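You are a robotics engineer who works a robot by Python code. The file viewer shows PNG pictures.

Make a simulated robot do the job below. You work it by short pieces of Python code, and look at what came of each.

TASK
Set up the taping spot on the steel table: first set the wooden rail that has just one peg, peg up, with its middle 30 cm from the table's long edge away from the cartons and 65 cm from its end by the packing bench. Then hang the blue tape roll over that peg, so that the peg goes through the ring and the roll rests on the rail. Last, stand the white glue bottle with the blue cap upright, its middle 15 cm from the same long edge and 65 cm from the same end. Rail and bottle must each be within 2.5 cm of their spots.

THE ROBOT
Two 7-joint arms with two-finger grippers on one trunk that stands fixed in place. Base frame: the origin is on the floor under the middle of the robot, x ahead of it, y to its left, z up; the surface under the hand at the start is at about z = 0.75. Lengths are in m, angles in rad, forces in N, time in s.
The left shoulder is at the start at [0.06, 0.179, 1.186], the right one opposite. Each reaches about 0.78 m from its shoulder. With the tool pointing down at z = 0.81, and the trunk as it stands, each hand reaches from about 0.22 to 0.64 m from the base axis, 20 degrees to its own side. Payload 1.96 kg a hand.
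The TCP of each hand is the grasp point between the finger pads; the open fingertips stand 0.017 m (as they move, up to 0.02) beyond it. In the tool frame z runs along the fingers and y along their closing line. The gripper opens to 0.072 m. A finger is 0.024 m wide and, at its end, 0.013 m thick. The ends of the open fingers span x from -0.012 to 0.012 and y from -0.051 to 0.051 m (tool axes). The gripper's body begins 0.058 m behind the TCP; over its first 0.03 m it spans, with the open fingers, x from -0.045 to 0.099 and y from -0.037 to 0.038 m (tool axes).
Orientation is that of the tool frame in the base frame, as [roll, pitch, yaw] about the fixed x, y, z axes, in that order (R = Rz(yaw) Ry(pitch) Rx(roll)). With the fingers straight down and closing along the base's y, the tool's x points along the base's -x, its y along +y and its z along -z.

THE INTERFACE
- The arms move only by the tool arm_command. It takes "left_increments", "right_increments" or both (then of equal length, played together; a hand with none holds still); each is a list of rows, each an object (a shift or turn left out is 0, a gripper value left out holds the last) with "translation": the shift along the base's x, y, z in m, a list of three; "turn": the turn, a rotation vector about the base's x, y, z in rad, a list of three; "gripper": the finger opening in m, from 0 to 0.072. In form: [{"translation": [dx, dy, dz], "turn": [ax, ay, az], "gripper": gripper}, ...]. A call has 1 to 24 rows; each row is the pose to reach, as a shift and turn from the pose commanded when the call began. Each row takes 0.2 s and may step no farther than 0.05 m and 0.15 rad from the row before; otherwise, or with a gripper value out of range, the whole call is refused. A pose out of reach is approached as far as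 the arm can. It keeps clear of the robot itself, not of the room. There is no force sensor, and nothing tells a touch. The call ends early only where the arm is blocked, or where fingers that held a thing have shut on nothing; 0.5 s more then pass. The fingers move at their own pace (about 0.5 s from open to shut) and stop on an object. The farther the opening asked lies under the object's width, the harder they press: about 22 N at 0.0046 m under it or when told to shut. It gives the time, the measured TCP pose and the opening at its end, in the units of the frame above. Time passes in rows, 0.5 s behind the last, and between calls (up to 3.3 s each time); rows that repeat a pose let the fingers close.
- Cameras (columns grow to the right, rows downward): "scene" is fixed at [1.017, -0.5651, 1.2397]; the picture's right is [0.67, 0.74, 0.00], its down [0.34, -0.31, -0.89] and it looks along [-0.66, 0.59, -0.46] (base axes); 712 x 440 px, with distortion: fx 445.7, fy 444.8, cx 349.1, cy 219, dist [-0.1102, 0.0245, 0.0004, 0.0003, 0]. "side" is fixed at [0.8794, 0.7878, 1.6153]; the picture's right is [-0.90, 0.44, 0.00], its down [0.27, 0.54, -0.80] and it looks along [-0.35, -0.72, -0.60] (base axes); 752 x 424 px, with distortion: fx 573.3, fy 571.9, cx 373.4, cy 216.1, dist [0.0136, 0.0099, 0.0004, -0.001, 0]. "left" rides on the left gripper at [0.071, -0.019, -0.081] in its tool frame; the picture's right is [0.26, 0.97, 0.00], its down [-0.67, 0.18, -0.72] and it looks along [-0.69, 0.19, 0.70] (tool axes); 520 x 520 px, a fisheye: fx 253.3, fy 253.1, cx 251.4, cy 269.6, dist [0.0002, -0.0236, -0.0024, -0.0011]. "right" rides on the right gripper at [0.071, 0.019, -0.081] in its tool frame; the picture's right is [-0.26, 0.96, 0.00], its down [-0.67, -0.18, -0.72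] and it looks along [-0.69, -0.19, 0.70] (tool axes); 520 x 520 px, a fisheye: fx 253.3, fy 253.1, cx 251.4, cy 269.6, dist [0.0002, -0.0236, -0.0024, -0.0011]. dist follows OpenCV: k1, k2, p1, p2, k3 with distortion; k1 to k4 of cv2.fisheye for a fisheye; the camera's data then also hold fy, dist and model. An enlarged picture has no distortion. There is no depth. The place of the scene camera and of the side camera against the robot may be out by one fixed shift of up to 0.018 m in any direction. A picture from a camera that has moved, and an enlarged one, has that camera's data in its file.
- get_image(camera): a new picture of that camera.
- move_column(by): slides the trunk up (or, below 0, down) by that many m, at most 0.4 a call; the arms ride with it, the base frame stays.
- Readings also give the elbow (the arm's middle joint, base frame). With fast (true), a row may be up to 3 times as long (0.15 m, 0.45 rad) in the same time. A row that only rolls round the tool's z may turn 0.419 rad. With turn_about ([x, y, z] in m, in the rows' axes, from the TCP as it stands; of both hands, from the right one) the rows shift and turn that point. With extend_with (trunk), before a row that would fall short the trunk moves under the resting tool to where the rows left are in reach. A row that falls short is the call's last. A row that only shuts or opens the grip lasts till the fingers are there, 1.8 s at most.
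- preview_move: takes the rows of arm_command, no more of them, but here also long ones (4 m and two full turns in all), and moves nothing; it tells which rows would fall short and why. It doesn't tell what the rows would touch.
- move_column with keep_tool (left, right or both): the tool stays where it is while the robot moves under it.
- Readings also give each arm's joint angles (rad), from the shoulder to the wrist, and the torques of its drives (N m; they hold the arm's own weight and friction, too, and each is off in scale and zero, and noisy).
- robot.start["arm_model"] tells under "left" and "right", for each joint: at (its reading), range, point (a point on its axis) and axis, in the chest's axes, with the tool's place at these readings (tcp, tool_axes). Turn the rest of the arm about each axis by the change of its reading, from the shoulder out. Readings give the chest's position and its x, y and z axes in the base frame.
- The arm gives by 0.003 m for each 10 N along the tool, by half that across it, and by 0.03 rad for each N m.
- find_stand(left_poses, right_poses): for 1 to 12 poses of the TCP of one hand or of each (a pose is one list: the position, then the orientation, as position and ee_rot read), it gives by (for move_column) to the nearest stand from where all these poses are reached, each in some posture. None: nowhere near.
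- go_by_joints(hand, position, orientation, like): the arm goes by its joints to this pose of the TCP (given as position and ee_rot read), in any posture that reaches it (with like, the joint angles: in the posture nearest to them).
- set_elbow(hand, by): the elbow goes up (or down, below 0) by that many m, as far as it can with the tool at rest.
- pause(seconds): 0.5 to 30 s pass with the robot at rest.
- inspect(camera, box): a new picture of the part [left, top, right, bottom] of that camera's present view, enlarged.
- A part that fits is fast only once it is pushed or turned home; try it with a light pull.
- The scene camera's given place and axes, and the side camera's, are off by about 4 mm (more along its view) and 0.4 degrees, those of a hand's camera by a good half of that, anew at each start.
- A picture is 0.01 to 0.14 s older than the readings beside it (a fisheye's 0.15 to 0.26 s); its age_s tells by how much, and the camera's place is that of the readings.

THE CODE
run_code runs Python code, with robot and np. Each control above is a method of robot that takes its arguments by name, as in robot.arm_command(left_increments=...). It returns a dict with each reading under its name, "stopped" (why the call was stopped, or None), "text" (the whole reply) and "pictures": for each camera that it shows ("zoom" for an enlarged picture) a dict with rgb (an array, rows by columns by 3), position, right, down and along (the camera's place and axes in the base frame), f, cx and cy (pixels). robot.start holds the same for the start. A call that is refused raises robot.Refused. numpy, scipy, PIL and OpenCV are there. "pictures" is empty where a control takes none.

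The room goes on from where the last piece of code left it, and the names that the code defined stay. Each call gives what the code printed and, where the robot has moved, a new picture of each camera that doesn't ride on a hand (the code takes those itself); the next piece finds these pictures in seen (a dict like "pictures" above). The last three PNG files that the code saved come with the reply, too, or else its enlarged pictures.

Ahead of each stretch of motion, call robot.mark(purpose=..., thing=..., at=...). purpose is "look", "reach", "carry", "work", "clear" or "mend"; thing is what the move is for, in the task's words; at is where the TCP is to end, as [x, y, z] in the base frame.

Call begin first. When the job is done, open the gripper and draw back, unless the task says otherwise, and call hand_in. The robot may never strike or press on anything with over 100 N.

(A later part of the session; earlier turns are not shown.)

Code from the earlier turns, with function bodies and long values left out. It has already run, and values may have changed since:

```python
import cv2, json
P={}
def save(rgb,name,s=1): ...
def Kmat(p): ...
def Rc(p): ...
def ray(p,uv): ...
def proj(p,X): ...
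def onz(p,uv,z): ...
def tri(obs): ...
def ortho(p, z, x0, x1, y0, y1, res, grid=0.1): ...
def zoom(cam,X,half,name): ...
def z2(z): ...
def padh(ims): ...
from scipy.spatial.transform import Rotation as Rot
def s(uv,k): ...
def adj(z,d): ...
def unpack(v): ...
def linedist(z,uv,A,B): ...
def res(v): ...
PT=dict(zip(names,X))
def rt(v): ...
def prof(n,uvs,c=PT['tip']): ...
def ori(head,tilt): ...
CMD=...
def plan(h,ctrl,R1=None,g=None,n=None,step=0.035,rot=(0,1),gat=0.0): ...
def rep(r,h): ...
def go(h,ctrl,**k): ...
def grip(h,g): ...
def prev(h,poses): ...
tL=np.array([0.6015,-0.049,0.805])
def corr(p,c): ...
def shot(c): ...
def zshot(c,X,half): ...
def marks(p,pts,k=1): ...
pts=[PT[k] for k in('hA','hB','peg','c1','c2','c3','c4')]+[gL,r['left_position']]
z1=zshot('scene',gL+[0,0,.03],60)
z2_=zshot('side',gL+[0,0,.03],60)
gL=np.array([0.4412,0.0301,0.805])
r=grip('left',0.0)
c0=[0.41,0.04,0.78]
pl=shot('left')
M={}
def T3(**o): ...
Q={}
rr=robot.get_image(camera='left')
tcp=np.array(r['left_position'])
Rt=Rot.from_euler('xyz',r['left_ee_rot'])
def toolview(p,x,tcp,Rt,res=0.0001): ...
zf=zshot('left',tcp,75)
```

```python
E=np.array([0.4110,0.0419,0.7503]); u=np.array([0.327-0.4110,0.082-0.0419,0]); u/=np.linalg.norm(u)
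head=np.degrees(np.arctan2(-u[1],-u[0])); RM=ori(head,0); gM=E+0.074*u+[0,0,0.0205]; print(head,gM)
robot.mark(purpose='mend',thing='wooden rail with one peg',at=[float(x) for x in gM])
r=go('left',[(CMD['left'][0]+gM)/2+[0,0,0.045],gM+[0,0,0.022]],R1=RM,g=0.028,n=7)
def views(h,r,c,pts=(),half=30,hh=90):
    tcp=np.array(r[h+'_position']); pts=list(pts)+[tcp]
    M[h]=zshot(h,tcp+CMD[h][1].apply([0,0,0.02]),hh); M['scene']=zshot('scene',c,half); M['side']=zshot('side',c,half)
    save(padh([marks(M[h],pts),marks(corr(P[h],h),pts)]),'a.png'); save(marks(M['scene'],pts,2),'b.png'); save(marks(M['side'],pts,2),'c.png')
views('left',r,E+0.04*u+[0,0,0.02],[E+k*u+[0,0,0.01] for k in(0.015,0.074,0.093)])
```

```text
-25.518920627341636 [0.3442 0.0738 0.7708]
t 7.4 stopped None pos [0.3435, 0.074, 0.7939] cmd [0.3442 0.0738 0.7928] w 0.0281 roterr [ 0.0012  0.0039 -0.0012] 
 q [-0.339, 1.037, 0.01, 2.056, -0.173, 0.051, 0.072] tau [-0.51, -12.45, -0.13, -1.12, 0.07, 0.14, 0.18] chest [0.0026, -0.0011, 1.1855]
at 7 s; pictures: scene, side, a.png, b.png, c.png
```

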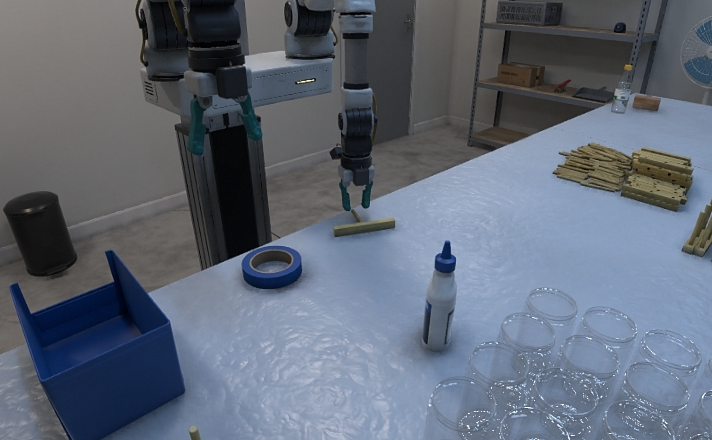

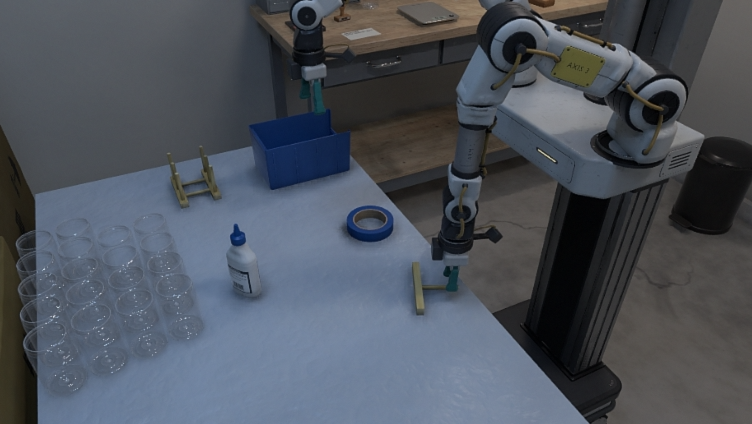

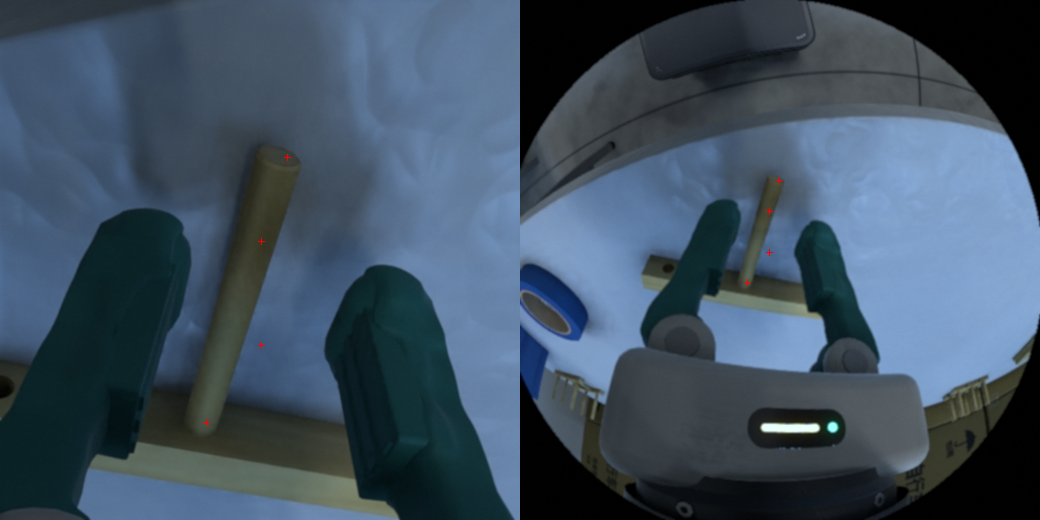

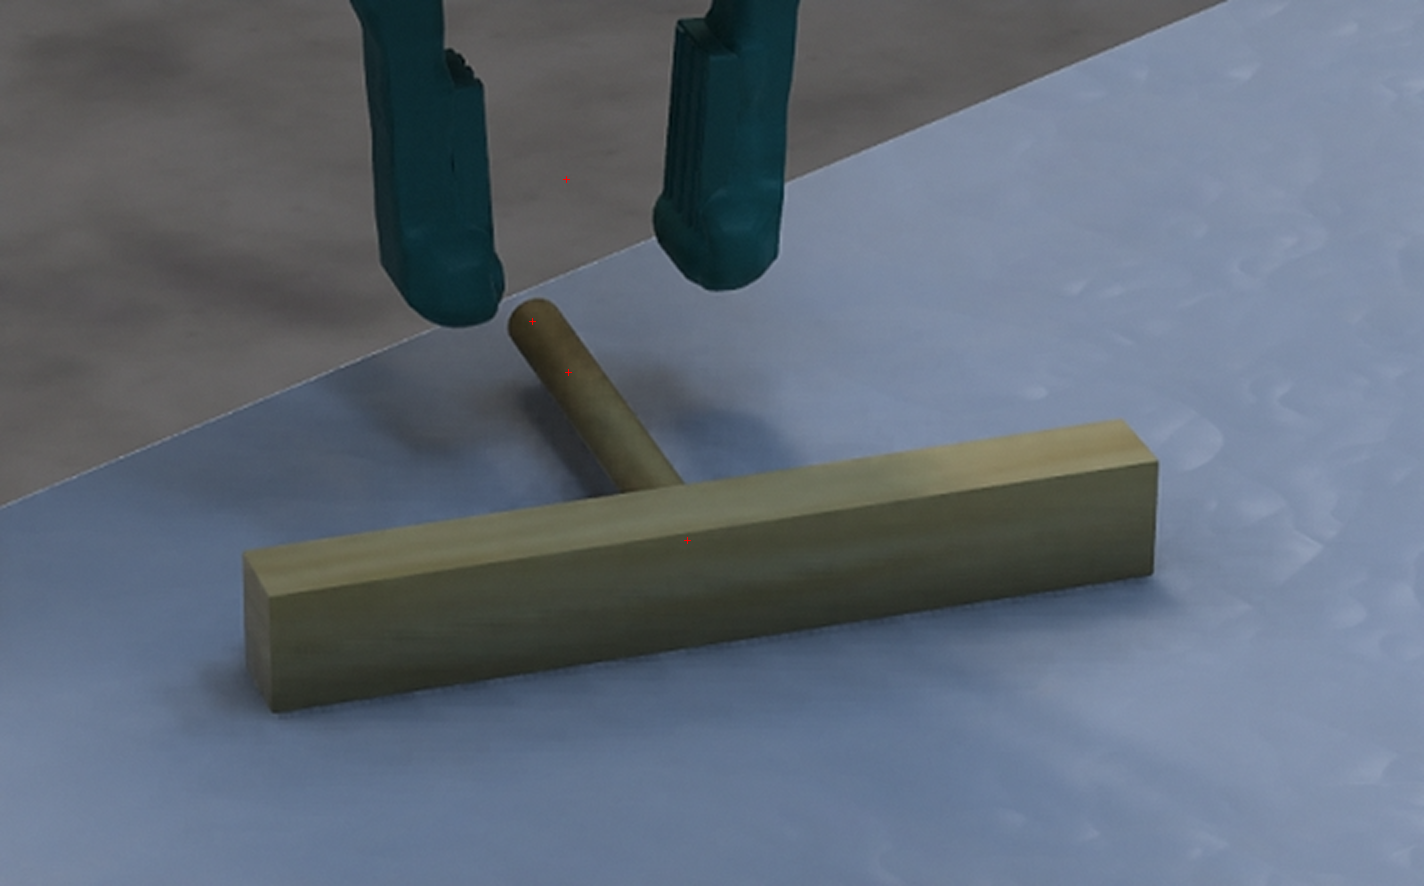

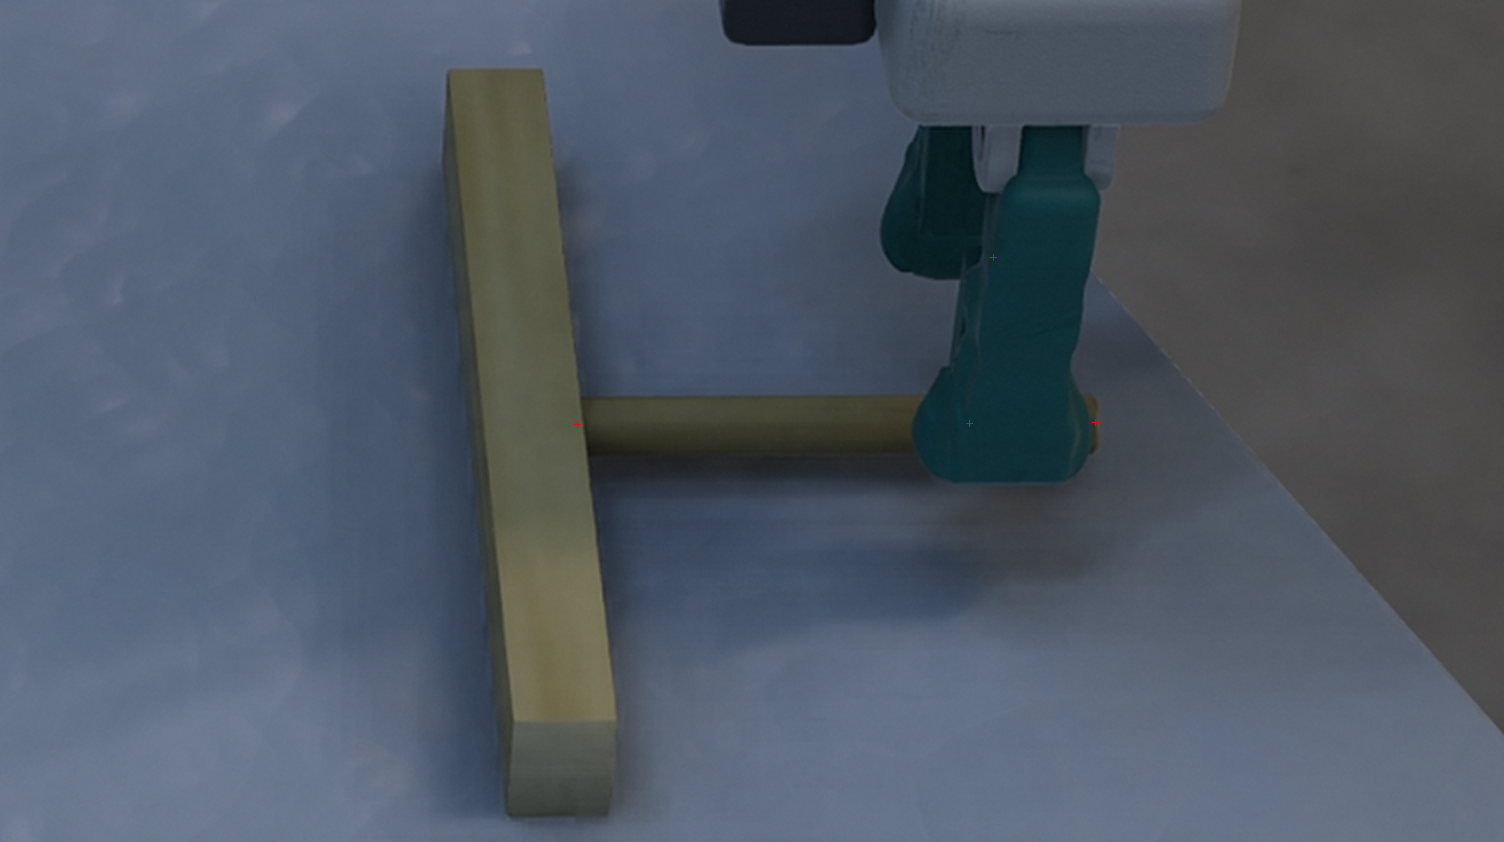

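```python
yM=RM.apply([0,1,0])
gM2=gM-0.0015*yM; gM2[2]=0.7695
r=go('left',[gM2],g=0.019,n=4)
r=grip('left',0.0075)
views('left',r,E+0.04*u+[0,0,0.02],[E+k*u+[0,0,0.01] for k in(0.015,0.074,0.093)])
```

```text
t 8.5 stopped None pos [0.3431, 0.0727, 0.7702] cmd [0.3436 0.0724 0.7695] w 0.0189 roterr [ 0.0021  0.0057 -0.0012] 
 q [-0.354, 1.126, 0.003, 1.993, -0.168, 0.026, 0.077] tau [0.11, -11.88, 0.23, -1.05, -0.05, 0.13, 0.13] chest [0.0025, -0.0012, 1.1855]
t 9.5 stopped None pos [0.3436, 0.0727, 0.7717] cmd [0.3436 0.0724 0.7695] w 0.0088 roterr [ 0.0011  0.0061 -0.0002] 
 q [-0.351, 1.122, 0.005, 1.997, -0.168, 0.024, 0.075] tau [0.0, -12.17, 0.16, -1.02, 0.02, 0.15, 0.11] chest [0.0026, -0.0012, 1.1855]
at 10 s; pictures: scene, side, a.png, b.png, c.png
```

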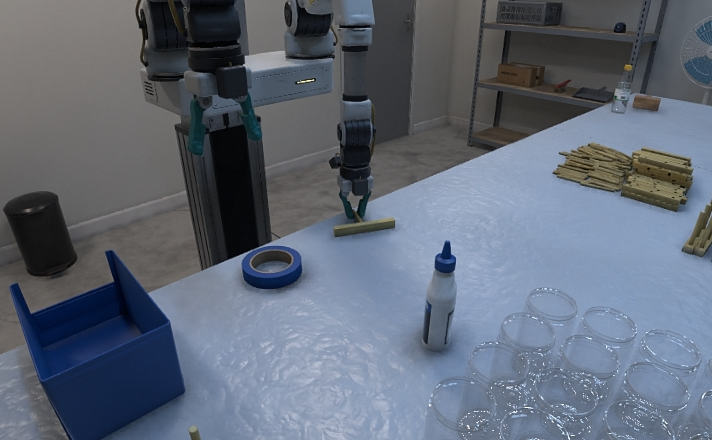

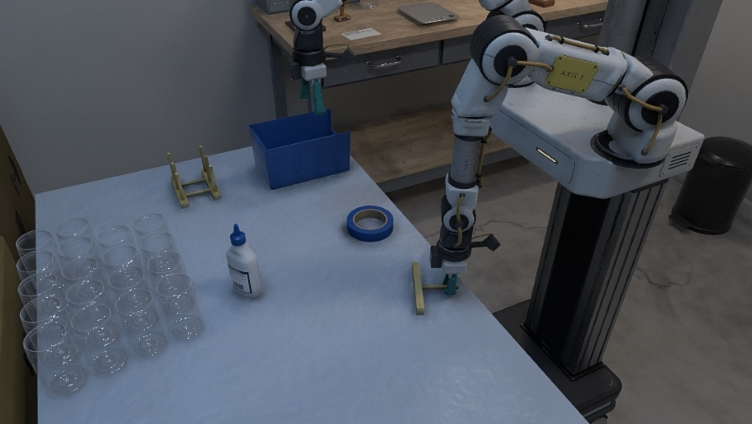

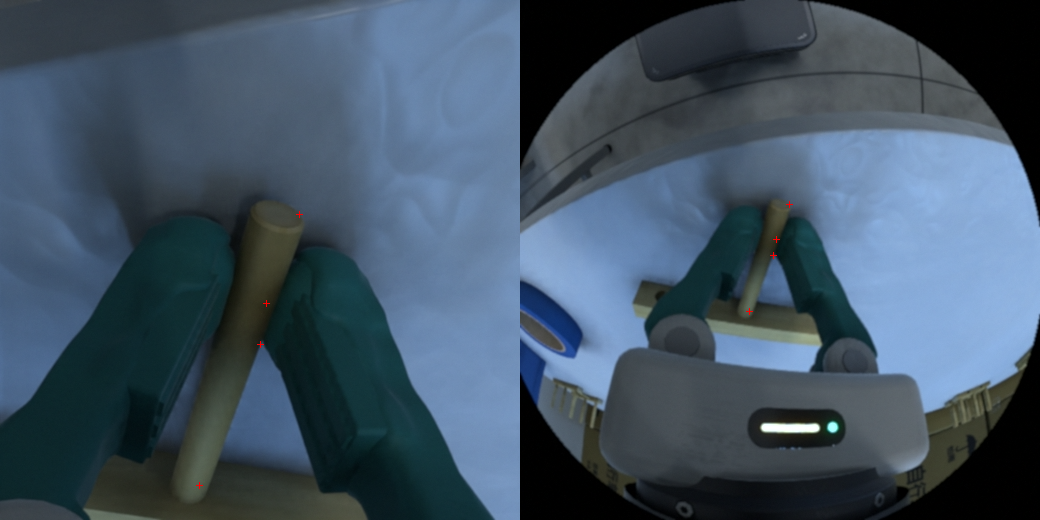

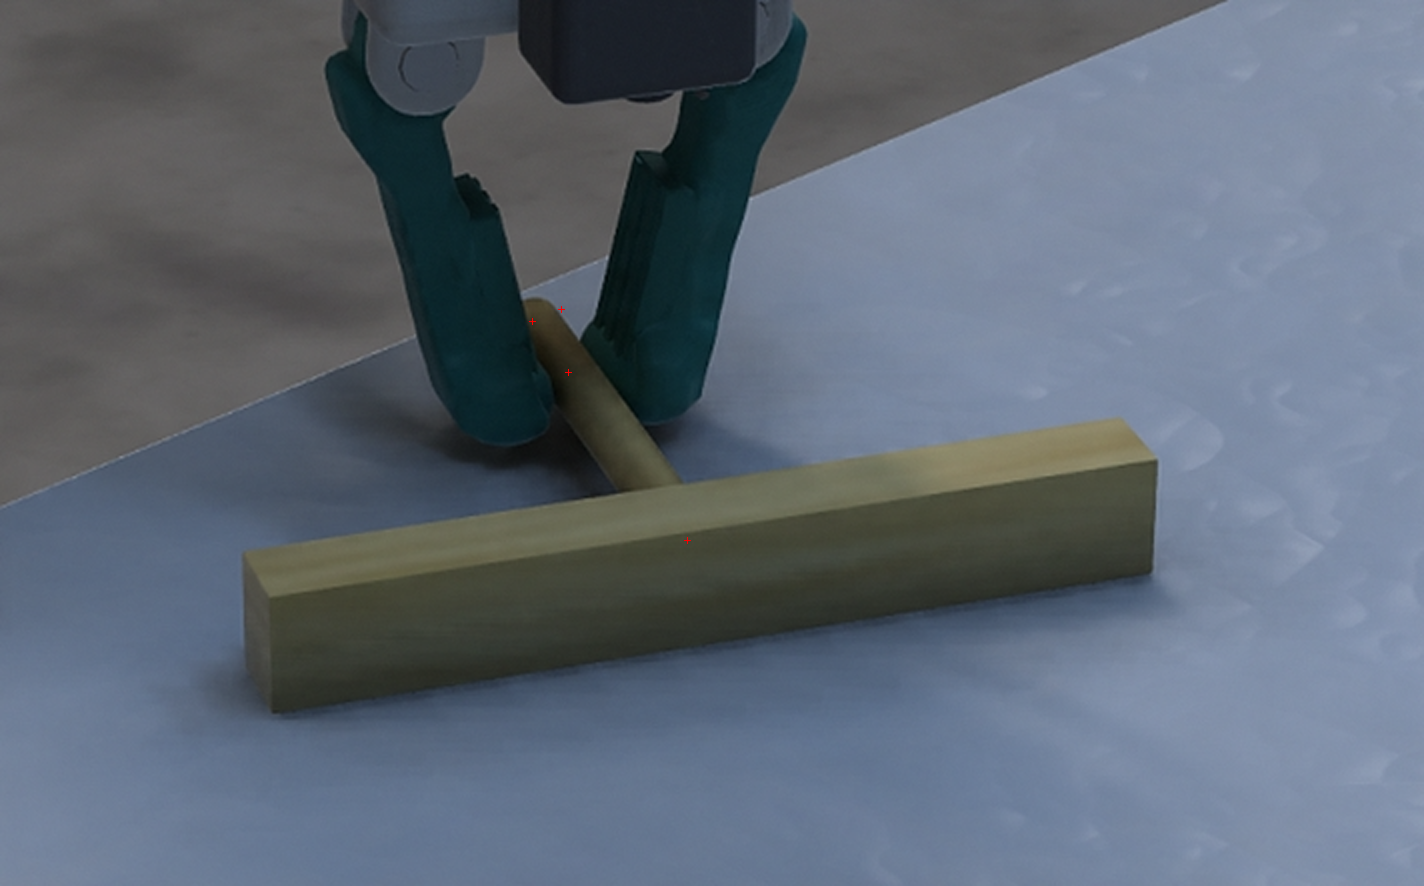

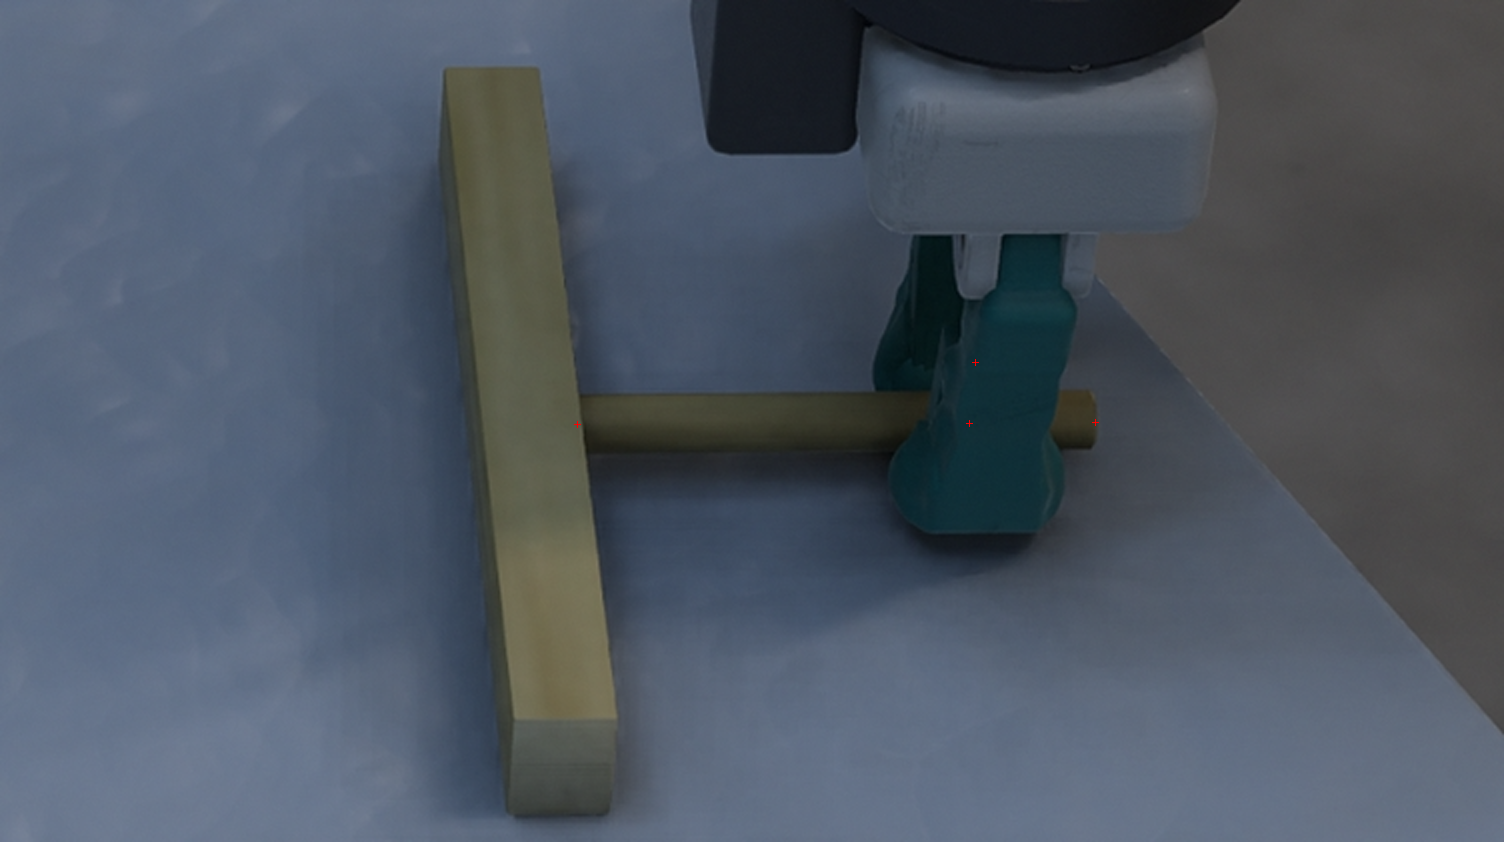

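```python
def arc(th):
    t=np.radians(th); return gM2+u*(0.074*np.cos(t)-0.01*np.sin(t)-0.074)+np.array([0,0,0.074*np.sin(t)+0.01*np.cos(t)-0.01])
robot.mark(purpose='mend',thing='wooden rail with one peg',at=[float(x) for x in arc(22)])
r=go('left',[arc(11),arc(22)],n=5)
views('left',r,E+0.04*u+[0,0,0.03],half=32)
```

```text
t 10.9 stopped None pos [0.3514, 0.0703, 0.7983] cmd [0.3518 0.0685 0.7965] w 0.0088 roterr [ 0.0011  0.0061 -0.0002] 
 q [-0.34, 1.026, 0.017, 2.035, -0.169, 0.082, 0.072] tau [-0.47, -12.06, 0.28, -1.01, 0.02, 0.03, 0.16] chest [0.0026, -0.0011, 1.1855]
at 11 s; pictures: scene, side, a.png, b.png, c.png
```

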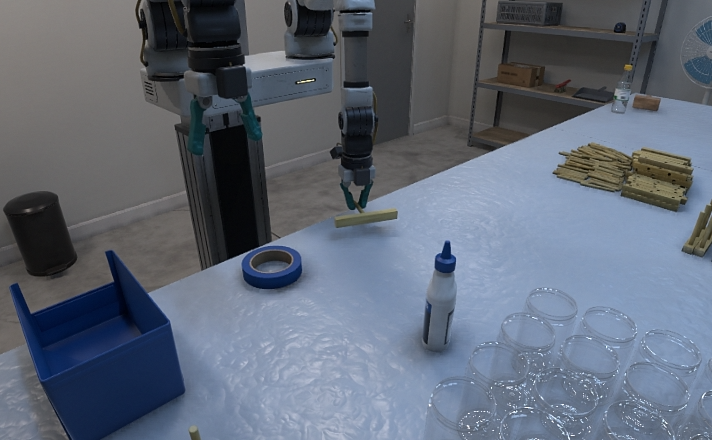

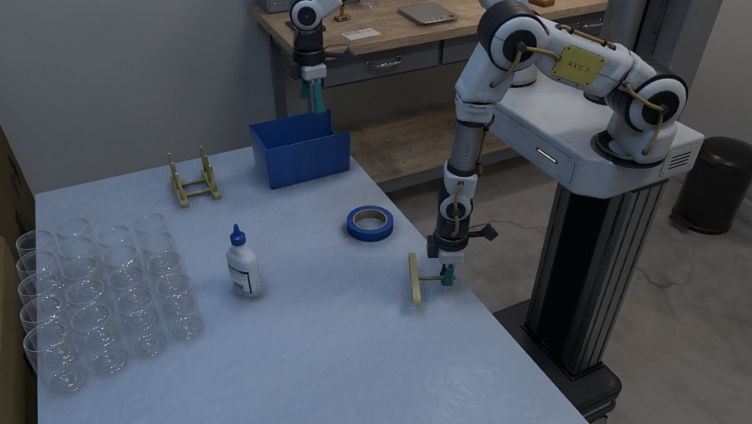

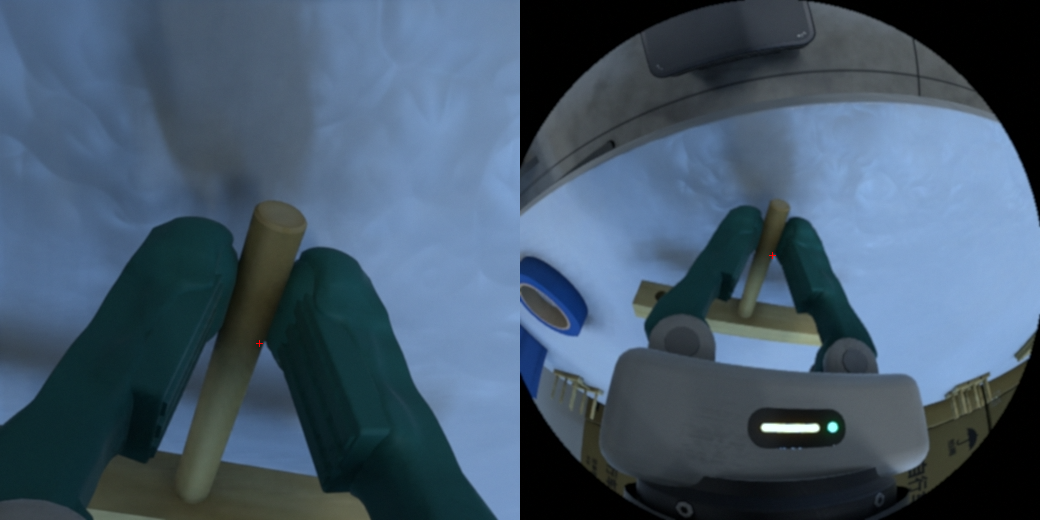

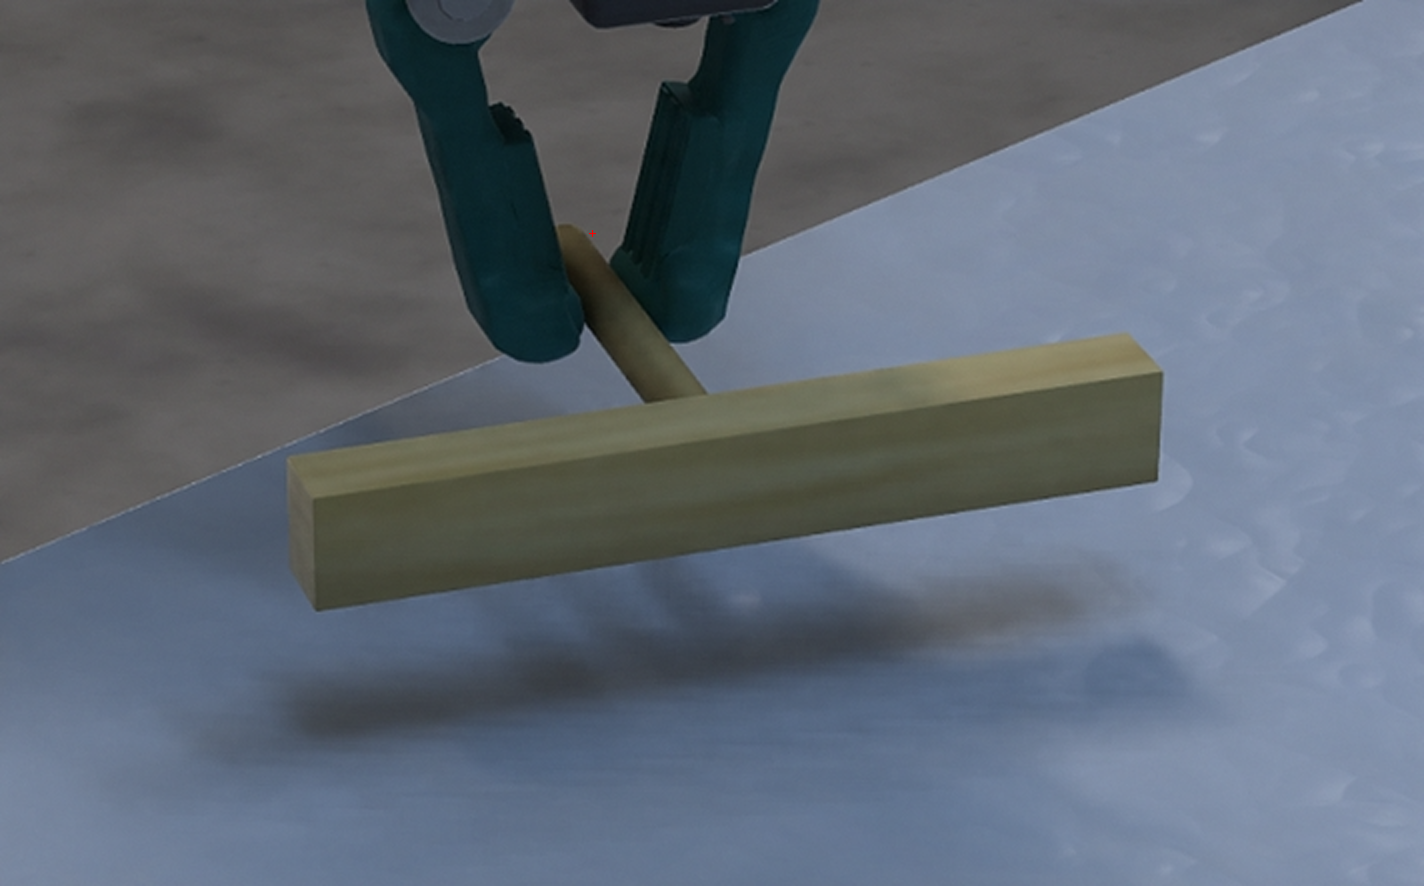

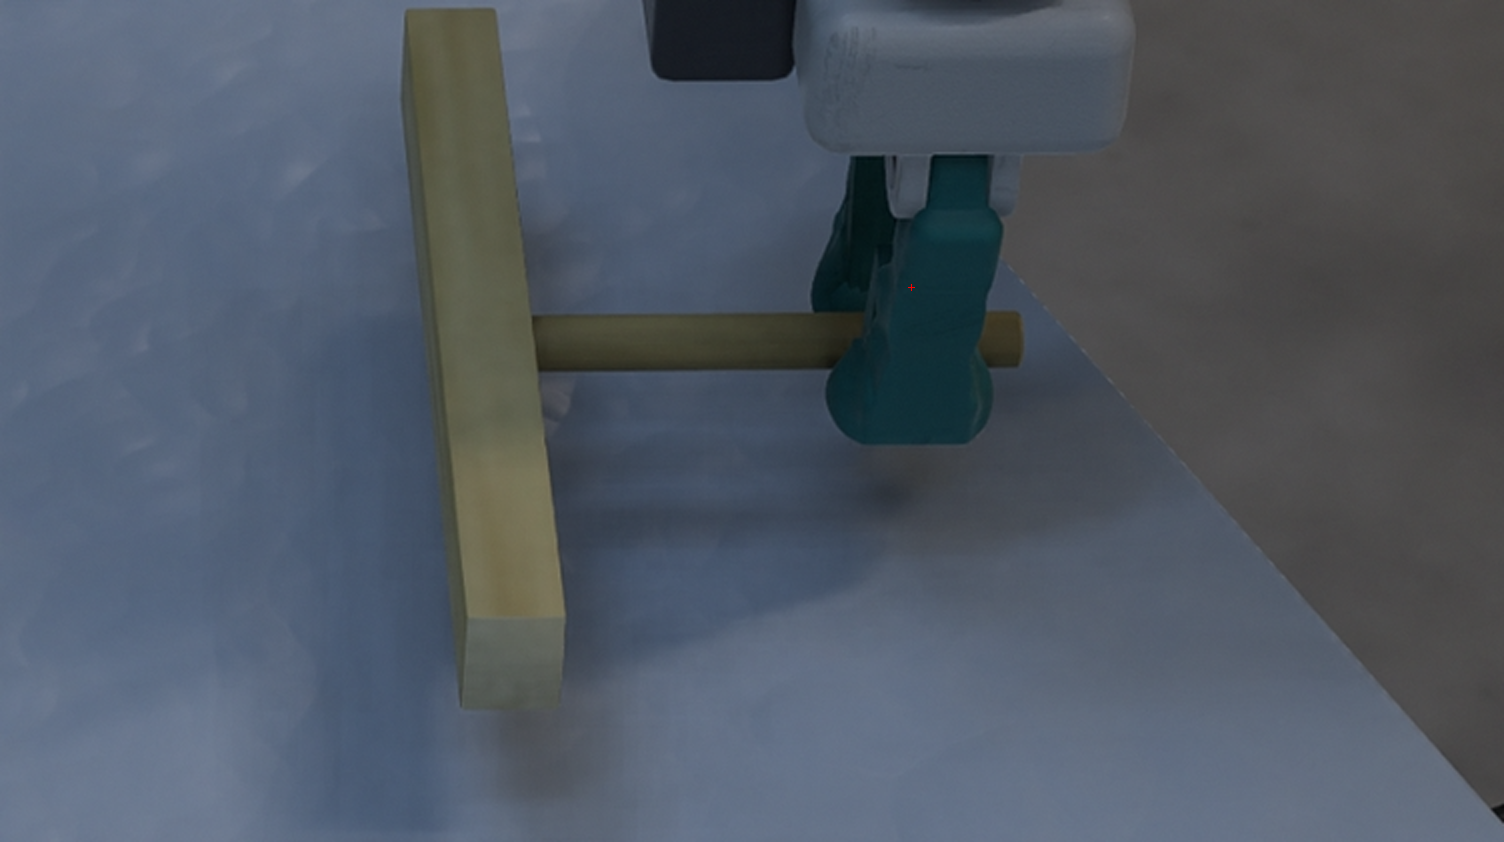

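```python
bT=np.array([-0.0745,0,0.0114])
spot=np.array([0.6015,-0.049,0.7503])
RF=ori(-180,-90); pF=spot-RF.apply(bT); print(RF.as_matrix(),pF)
pS=CMD['left'][0].copy()
def sm(x): x=np.clip(x,0,1); return x*x*(3-2*x)
def pose(sv):
    a=np.sin(np.clip(sv/0.8,0,1)*np.pi/2); b=sm((sv-0.3)/0.7*0.8)/sm(0.8)
    R=ori(head+(-180-head)*a,-90*b); ph=np.radians(90*b)
    xy=pS[:2]+(pF[:2]-pS[:2])*np.array([sv,sv**1.3])
    z=0.7503+0.025+0.0745*np.sin(ph)+0.0212*np.cos(ph)-0.005*b
    return np.r_[xy,z],R
ss=np.linspace(0,1,21)[1:]
prev('left',[pose(x) for x in ss]+[(pF,RF),(pF+[-0.05,0,0.01],RF)])
S=np.linspace(0,1,501); PS=[pose(x) for x in S]
ang=np.r_[0,np.cumsum([(PS[i+1][1]*PS[i][1].inv()).magnitude() for i in range(500)])]; print(ang[-1],pose(0)[0],pS)
```

```text
[[ 0.  0.  1.]
 [ 0. -1.  0.]
 [ 1.  0. -0.]] [ 0.5901 -0.049   0.8248]
left hand would fall short: row 20, 21, 22 (row 20: the arm would meet the robot's body; short by 0.004 m and 0.035 rad; another posture of the arm reaches the last pose; with extend_with the robot looks for a place from which the rows are in reach)
3.7798422195827257 [0.3518 0.0685 0.7965] [0.3518 0.0685 0.7965]
at 11 s; pictures: scene, side
```

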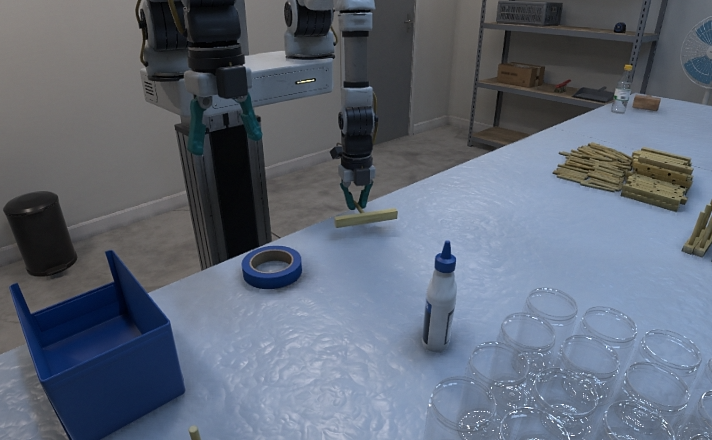

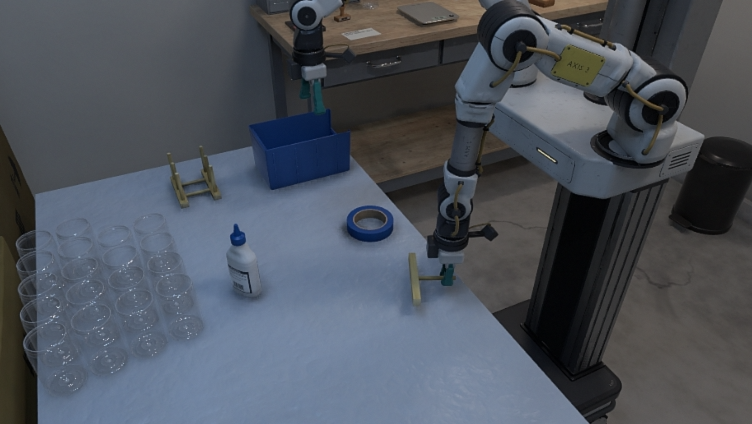

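```python
def mk(psi,tilt,dz=0):
    RF=ori(-180+psi,-tilt); pF=spot-RF.apply(bT)+[0,0,dz+0.01*np.cos(np.radians(tilt))]
    def pose(sv):
        a=np.sin(np.clip(sv/0.8,0,1)*np.pi/2); b=sm((sv-0.3)/0.7*0.8)/sm(0.8)
        R=ori(head+(-180+psi-head)*a,-tilt*b); ph=np.radians(tilt*b)
        xy=pS[:2]+(pF[:2]-pS[:2])*np.array([sv,sv**1.3])
        z=0.7503+0.025+0.0745*np.sin(ph)+0.0212*np.cos(ph)-0.01*b+dz
        return np.r_[xy,z],R
    return pose,pF,RF
for psi,tilt,dz in [(-12,90,0),(-25,90,0),(-25,84,0),(0,84,0),(0,90,0.04),(0,90,0.06),(-12,90,0.04)]:
    po,pf,rf=mk(psi,tilt,dz); print(psi,tilt,dz,end=': ')
    prev('left',[po(x) for x in ss]+[(pf,rf),(pf-0.03*rf.apply([0,0,1])+[0,0,0.02],rf)])
```

```text
-12 90 0: every row is in reach
-25 90 0: every row is in reach
-25 84 0: every row is in reach
0 84 0: every row is in reach
0 90 0.04: left hand would fall short: row 22 (row 22: the arm would meet the robot's body; short by 0.006 m and 0.0 rad; another posture of the arm reaches the last pose; with extend_with the robot looks for a place from which the rows are in reach)
0 90 0.06: every row is in reach
-12 90 0.04: every row is in reach
at 11 s; pictures: scene, side
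```

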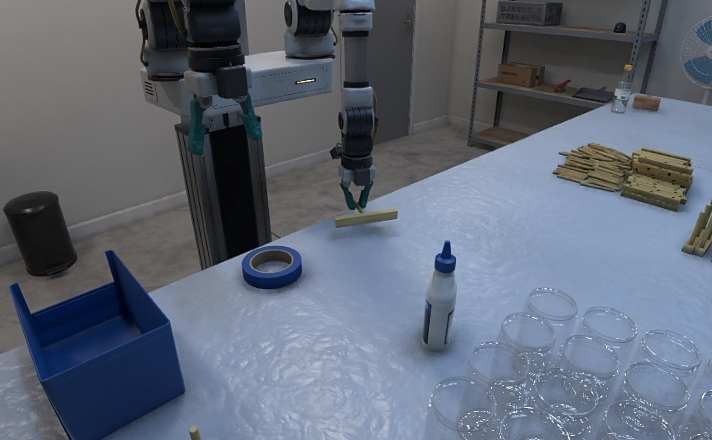

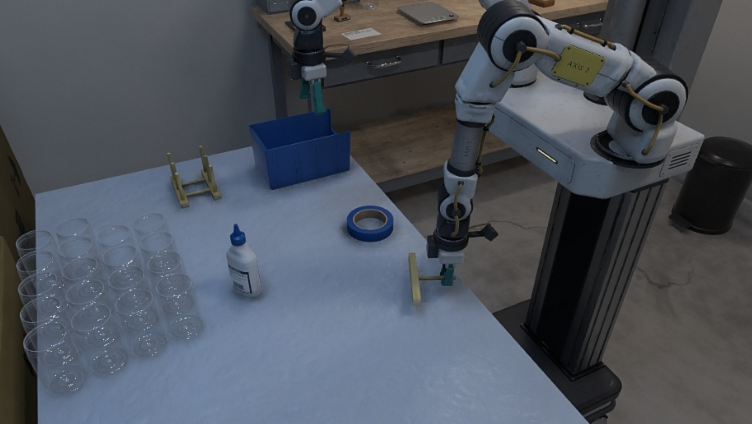

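```python
po,pF,RF=mk(-14,90,0)
PS=[po(x) for x in S]
PS=[(p+[0,0,0.005*x],R) for (p,R),x in zip(PS,S)]
ang=np.r_[0,np.cumsum([(PS[i+1][1]*PS[i][1].inv()).magnitude() for i in range(500)])]
def play(h,poses,g=None):
    p0,Ra,g0=CMD[h]
    rows=[{'translation':[float(x) for x in p-p0],'turn':[float(x) for x in (R*Ra.inv()).as_rotvec()]} for p,R in poses]
    if g is not None:
        for w in rows: w['gripper']=g
    r=robot.arm_command(**{h+'_increments':rows}); CMD[h]=[poses[-1][0],poses[-1][1],g0 if g is None else g]; rep(r,h)
    if r['stopped']: print(r['text']); raise RuntimeError('stopped')
    return r
def seg(a0,a1,vmax=0.135):
    n=3
    while True:
        w=np.minimum(np.minimum(np.arange(1,n+1),np.arange(n,0,-1))/2.6,1)
        if (a1-a0)/w.sum()<=vmax: break
        n+=1
    aa=a0+(a1-a0)*np.cumsum(w)/w.sum()
    return [PS[int(np.argmin(np.abs(ang-a)))] for a in aa]
s1=seg(0,1.9); s2=seg(1.9,ang[-1]); print(len(s1),len(s2))
robot.mark(purpose='mend',thing='wooden rail with one peg',at=[float(x) for x in s2[-1][0]])
r=play('left',s1)
assert 0.008<r['left_width']<0.010
r=play('left',s2)
views('left',r,spot+[0,0,0.06],[spot],half=42)
```

```text
16 18
t 14.5 stopped None pos [0.4364, 0.0387, 0.7987] cmd [0.4372 0.0383 0.7998] w 0.0088 roterr [-0.0011  0.0033 -0.0012] 
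 q [-0.026, 1.185, 0.387, 1.67, -0.925, 0.478, -1.306] tau [-0.66, -14.24, 2.29, -2.36, 0.01, 0.05, 0.13] chest [0.0029, -0.0011, 1.1855]
t 19.5 stopped None pos [0.5899, -0.0467, 0.8449] cmd [ 0.5904 -0.0462  0.8448] w 0.0088 roterr [ 0.0078 -0.0007 -0.0001] 
 q [-0.984, 1.792, -0.635, 1.232, 0.824, -1.056, -2.787] tau [-0.37, -14.26, -5.33, -1.52, 0.26, -1.0, 0.18] chest [0.0036, -0.0019, 1.185]
at 20 s; pictures: scene, side, a.png, b.png, c.png
```

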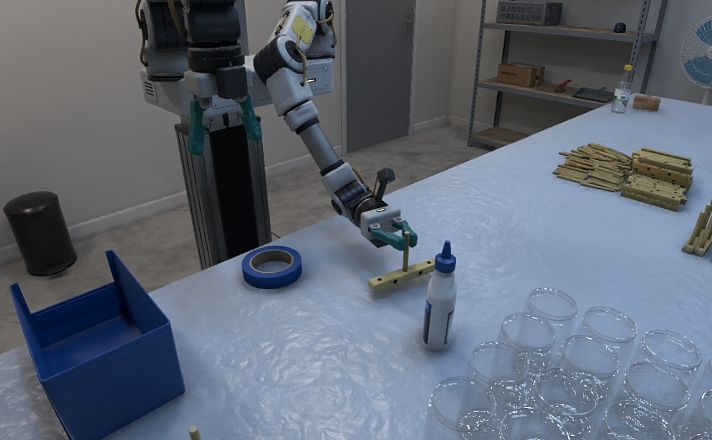

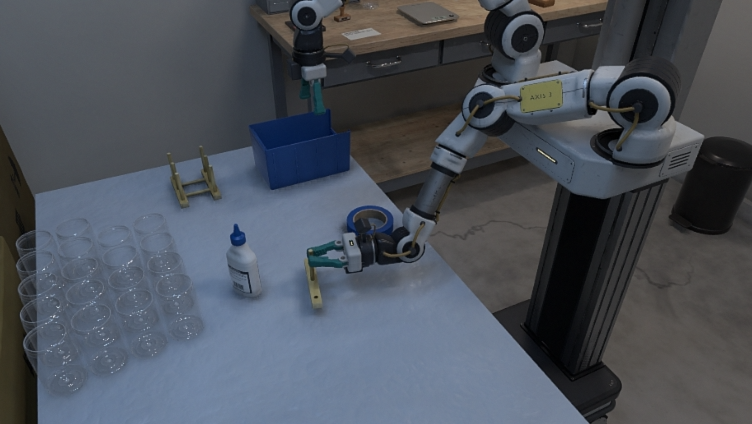

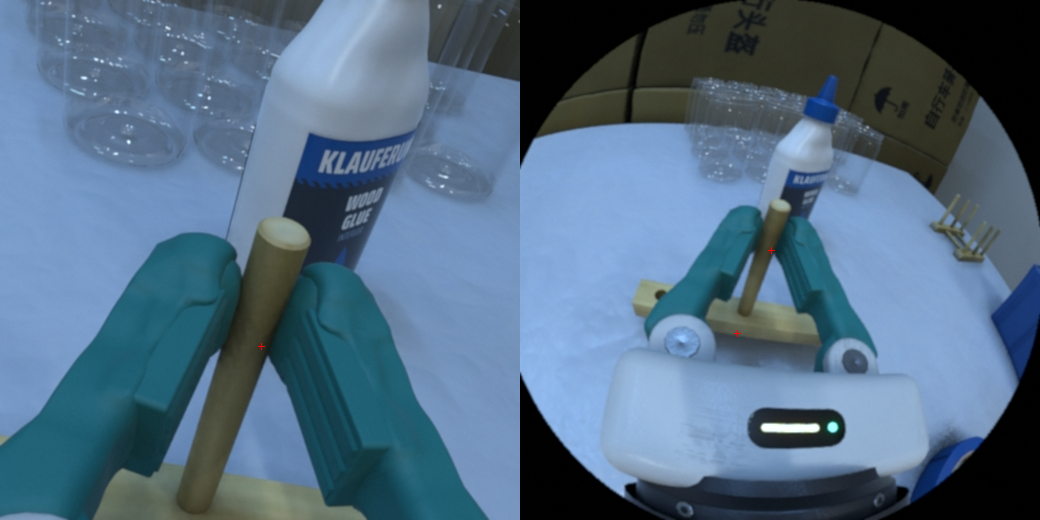

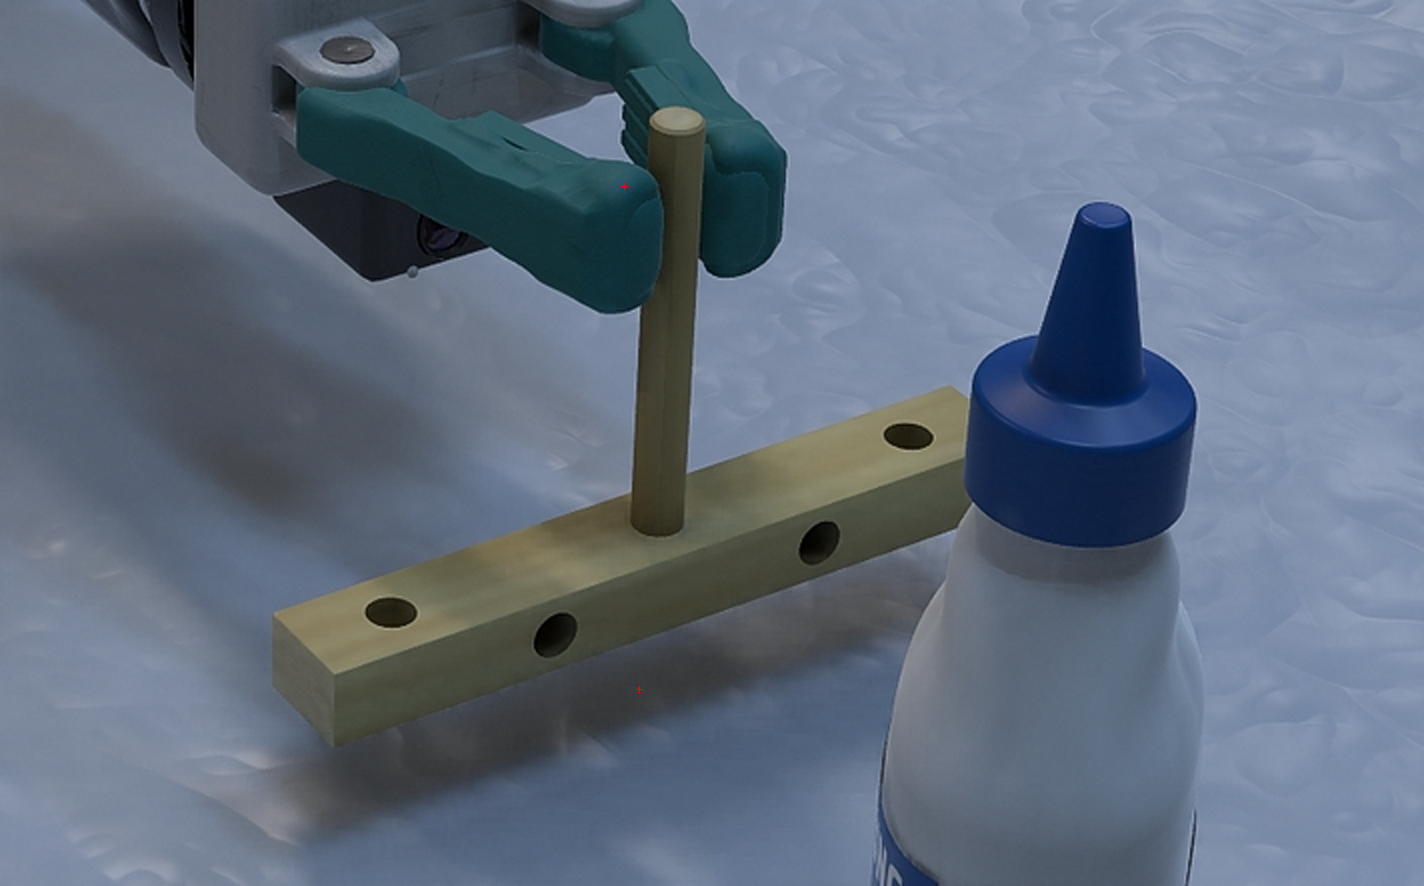

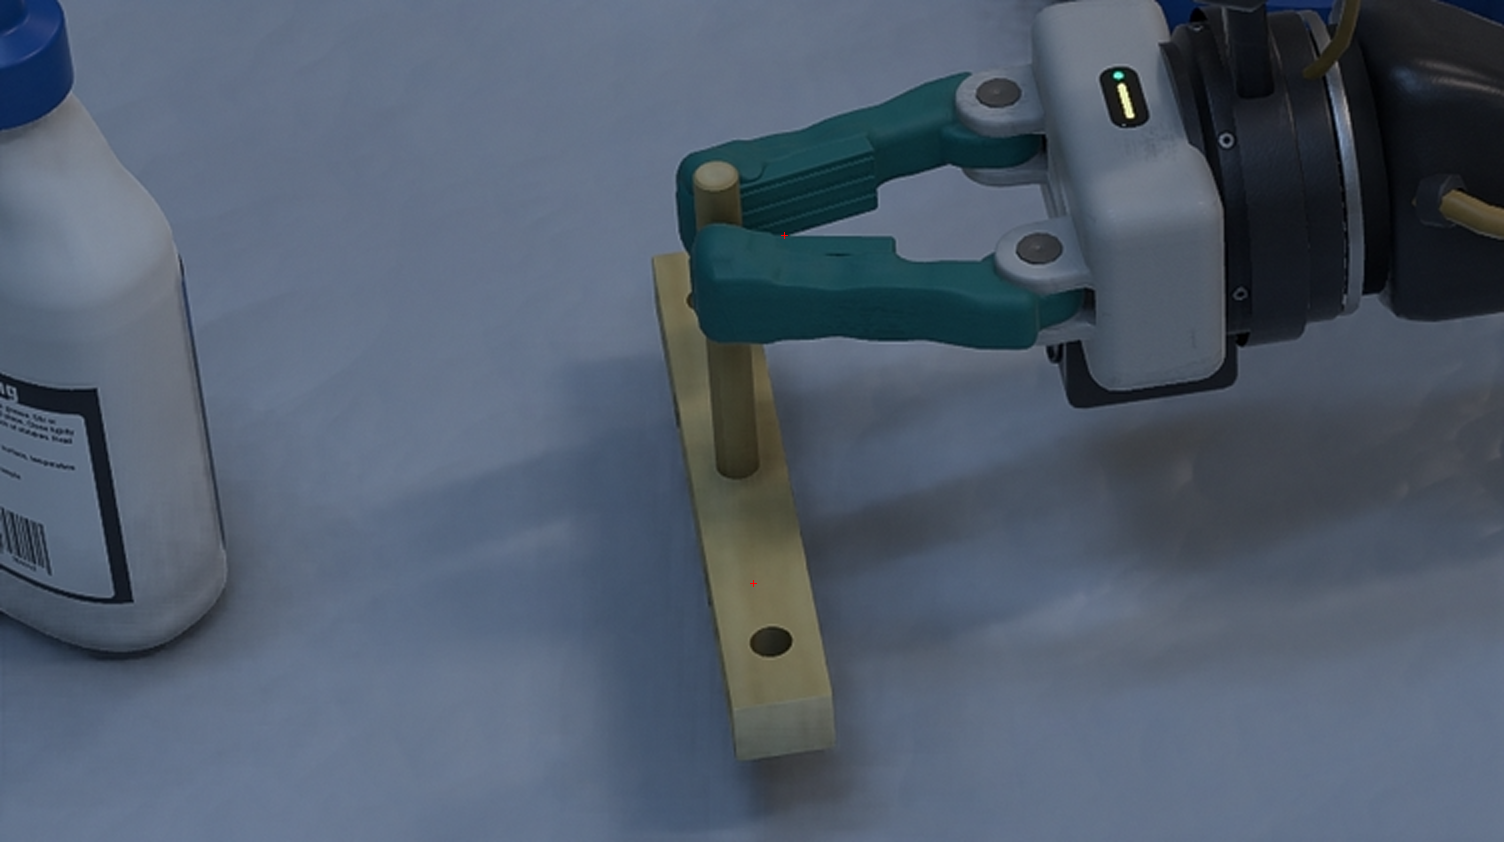

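```python
print('peg',T3(scene=(678,120),side=(716,175)))
print('hB',T3(scene=(908,436),side=(770,641)))
print('c1',T3(scene=(335,673),side=(652,258)))
zF=RF.apply([0,0,1])
park=np.array([0.52,0.20,0.96]); RP=ori(-180-20,-60)
prev('left',[(pF,RF),(pF-0.02*zF+[0,0,0.045],RF),(pF-0.04*zF+[0,0.03,0.09],RF),(park,RP)])
```

```text
peg (array([ 0.6024, -0.0491,  0.8635]), [0.0001, 0.0001])
hB (array([0.6159, 0.0027, 0.7862]), [0.0001, 0.0001])
c1 (array([ 0.5954, -0.1183,  0.7846]), [0.0002, 0.0002])
every row is in reach
at 20 s; pictures: scene, side
```

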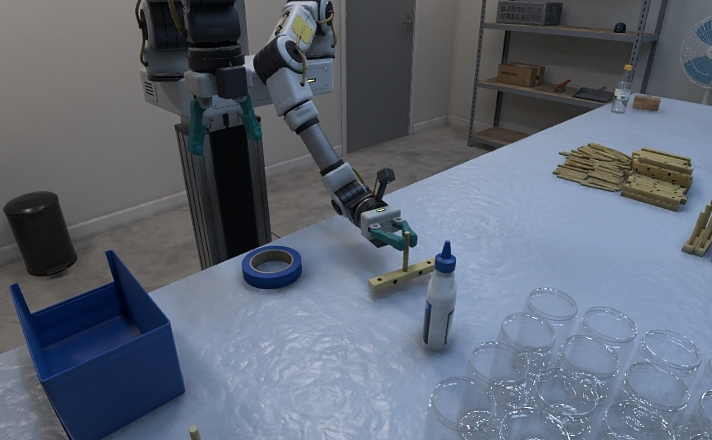

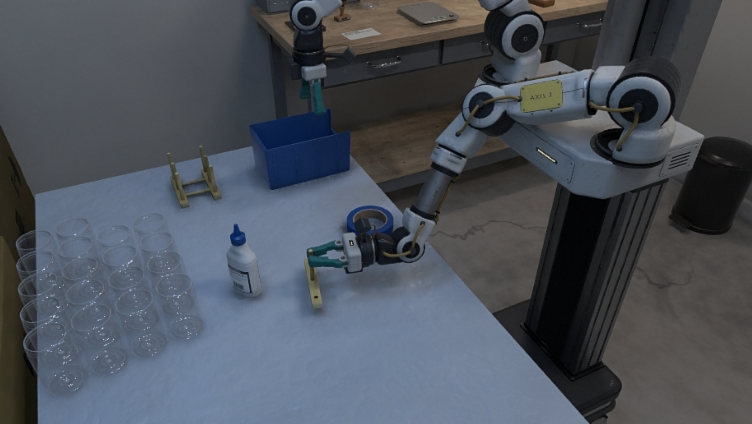

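```python
pD=CMD['left'][0]+[-0.0005,0,-0.0202]
robot.mark(purpose='carry',thing='wooden rail with one peg',at=[float(x) for x in pD])
r=go('left',[pD],n=4)
assert abs(r['left_position'][2]-0.8247)<0.003
park=np.array([0.55,0.18,0.95]); RP=ori(-198,-65)
robot.mark(purpose='clear',thing='wooden rail with one peg',at=[float(x) for x in park])
grip('left',0.04)
r=go('left',[pD-0.02*zF+[0,0,0.06],pD-0.03*zF+[0,0,0.125],park],R1=RP,rot=(0.15,1),step=0.04)
M['scene']=zshot('scene',spot+[0,0,0.04],42);M['side']=zshot('side',spot+[0,0,0.04],42);M['right']=zshot('right',spot+[0,0,0.04],50)
save(marks(M['scene'],[spot],2),'a.png');save(marks(M['side'],[spot],2),'b.png');save(marks(M['right'],[spot],2),'c.png')
```

```text
t 20.6 stopped None pos [0.5885, -0.0458, 0.8251] cmd [ 0.5899 -0.0462  0.8246] w 0.0088 roterr [ 0.0058 -0.0003 -0.0031] 
 q [-0.894, 1.826, -0.543, 1.134, 0.771, -1.101, -2.871] tau [-0.41, -14.27, -3.92, -2.06, 0.17, -1.03, 0.15] chest [0.001, -0.0012, 1.1857]
t 21.6 stopped None pos [0.5886, -0.046, 0.8249] cmd [ 0.5899 -0.0462  0.8246] w 0.0394 roterr [ 0.0077  0.001  -0.0011] 
 q [-0.894, 1.824, -0.545, 1.134, 0.771, -1.098, -2.871] tau [-0.37, -14.18, -3.88, -2.04, 0.26, -1.07, 0.09] chest [0.001, -0.0012, 1.1857]
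t 24.5 stopped None pos [0.5503, 0.1826, 0.9514] cmd [0.55 0.18 0.95] w 0.0394 roterr [ 0.0018 -0.0022 -0.0018] 
 q [-0.749, 1.33, -0.932, 2.042, -0.272, -1.292, -2.196] tau [-0.59, -11.63, -6.29, -0.67, 0.87, -0.61, 0.07] chest [0.0023, -0.0017, 1.1835]
at 24 s; pictures: scene, side, a.png, b.png, c.png
```

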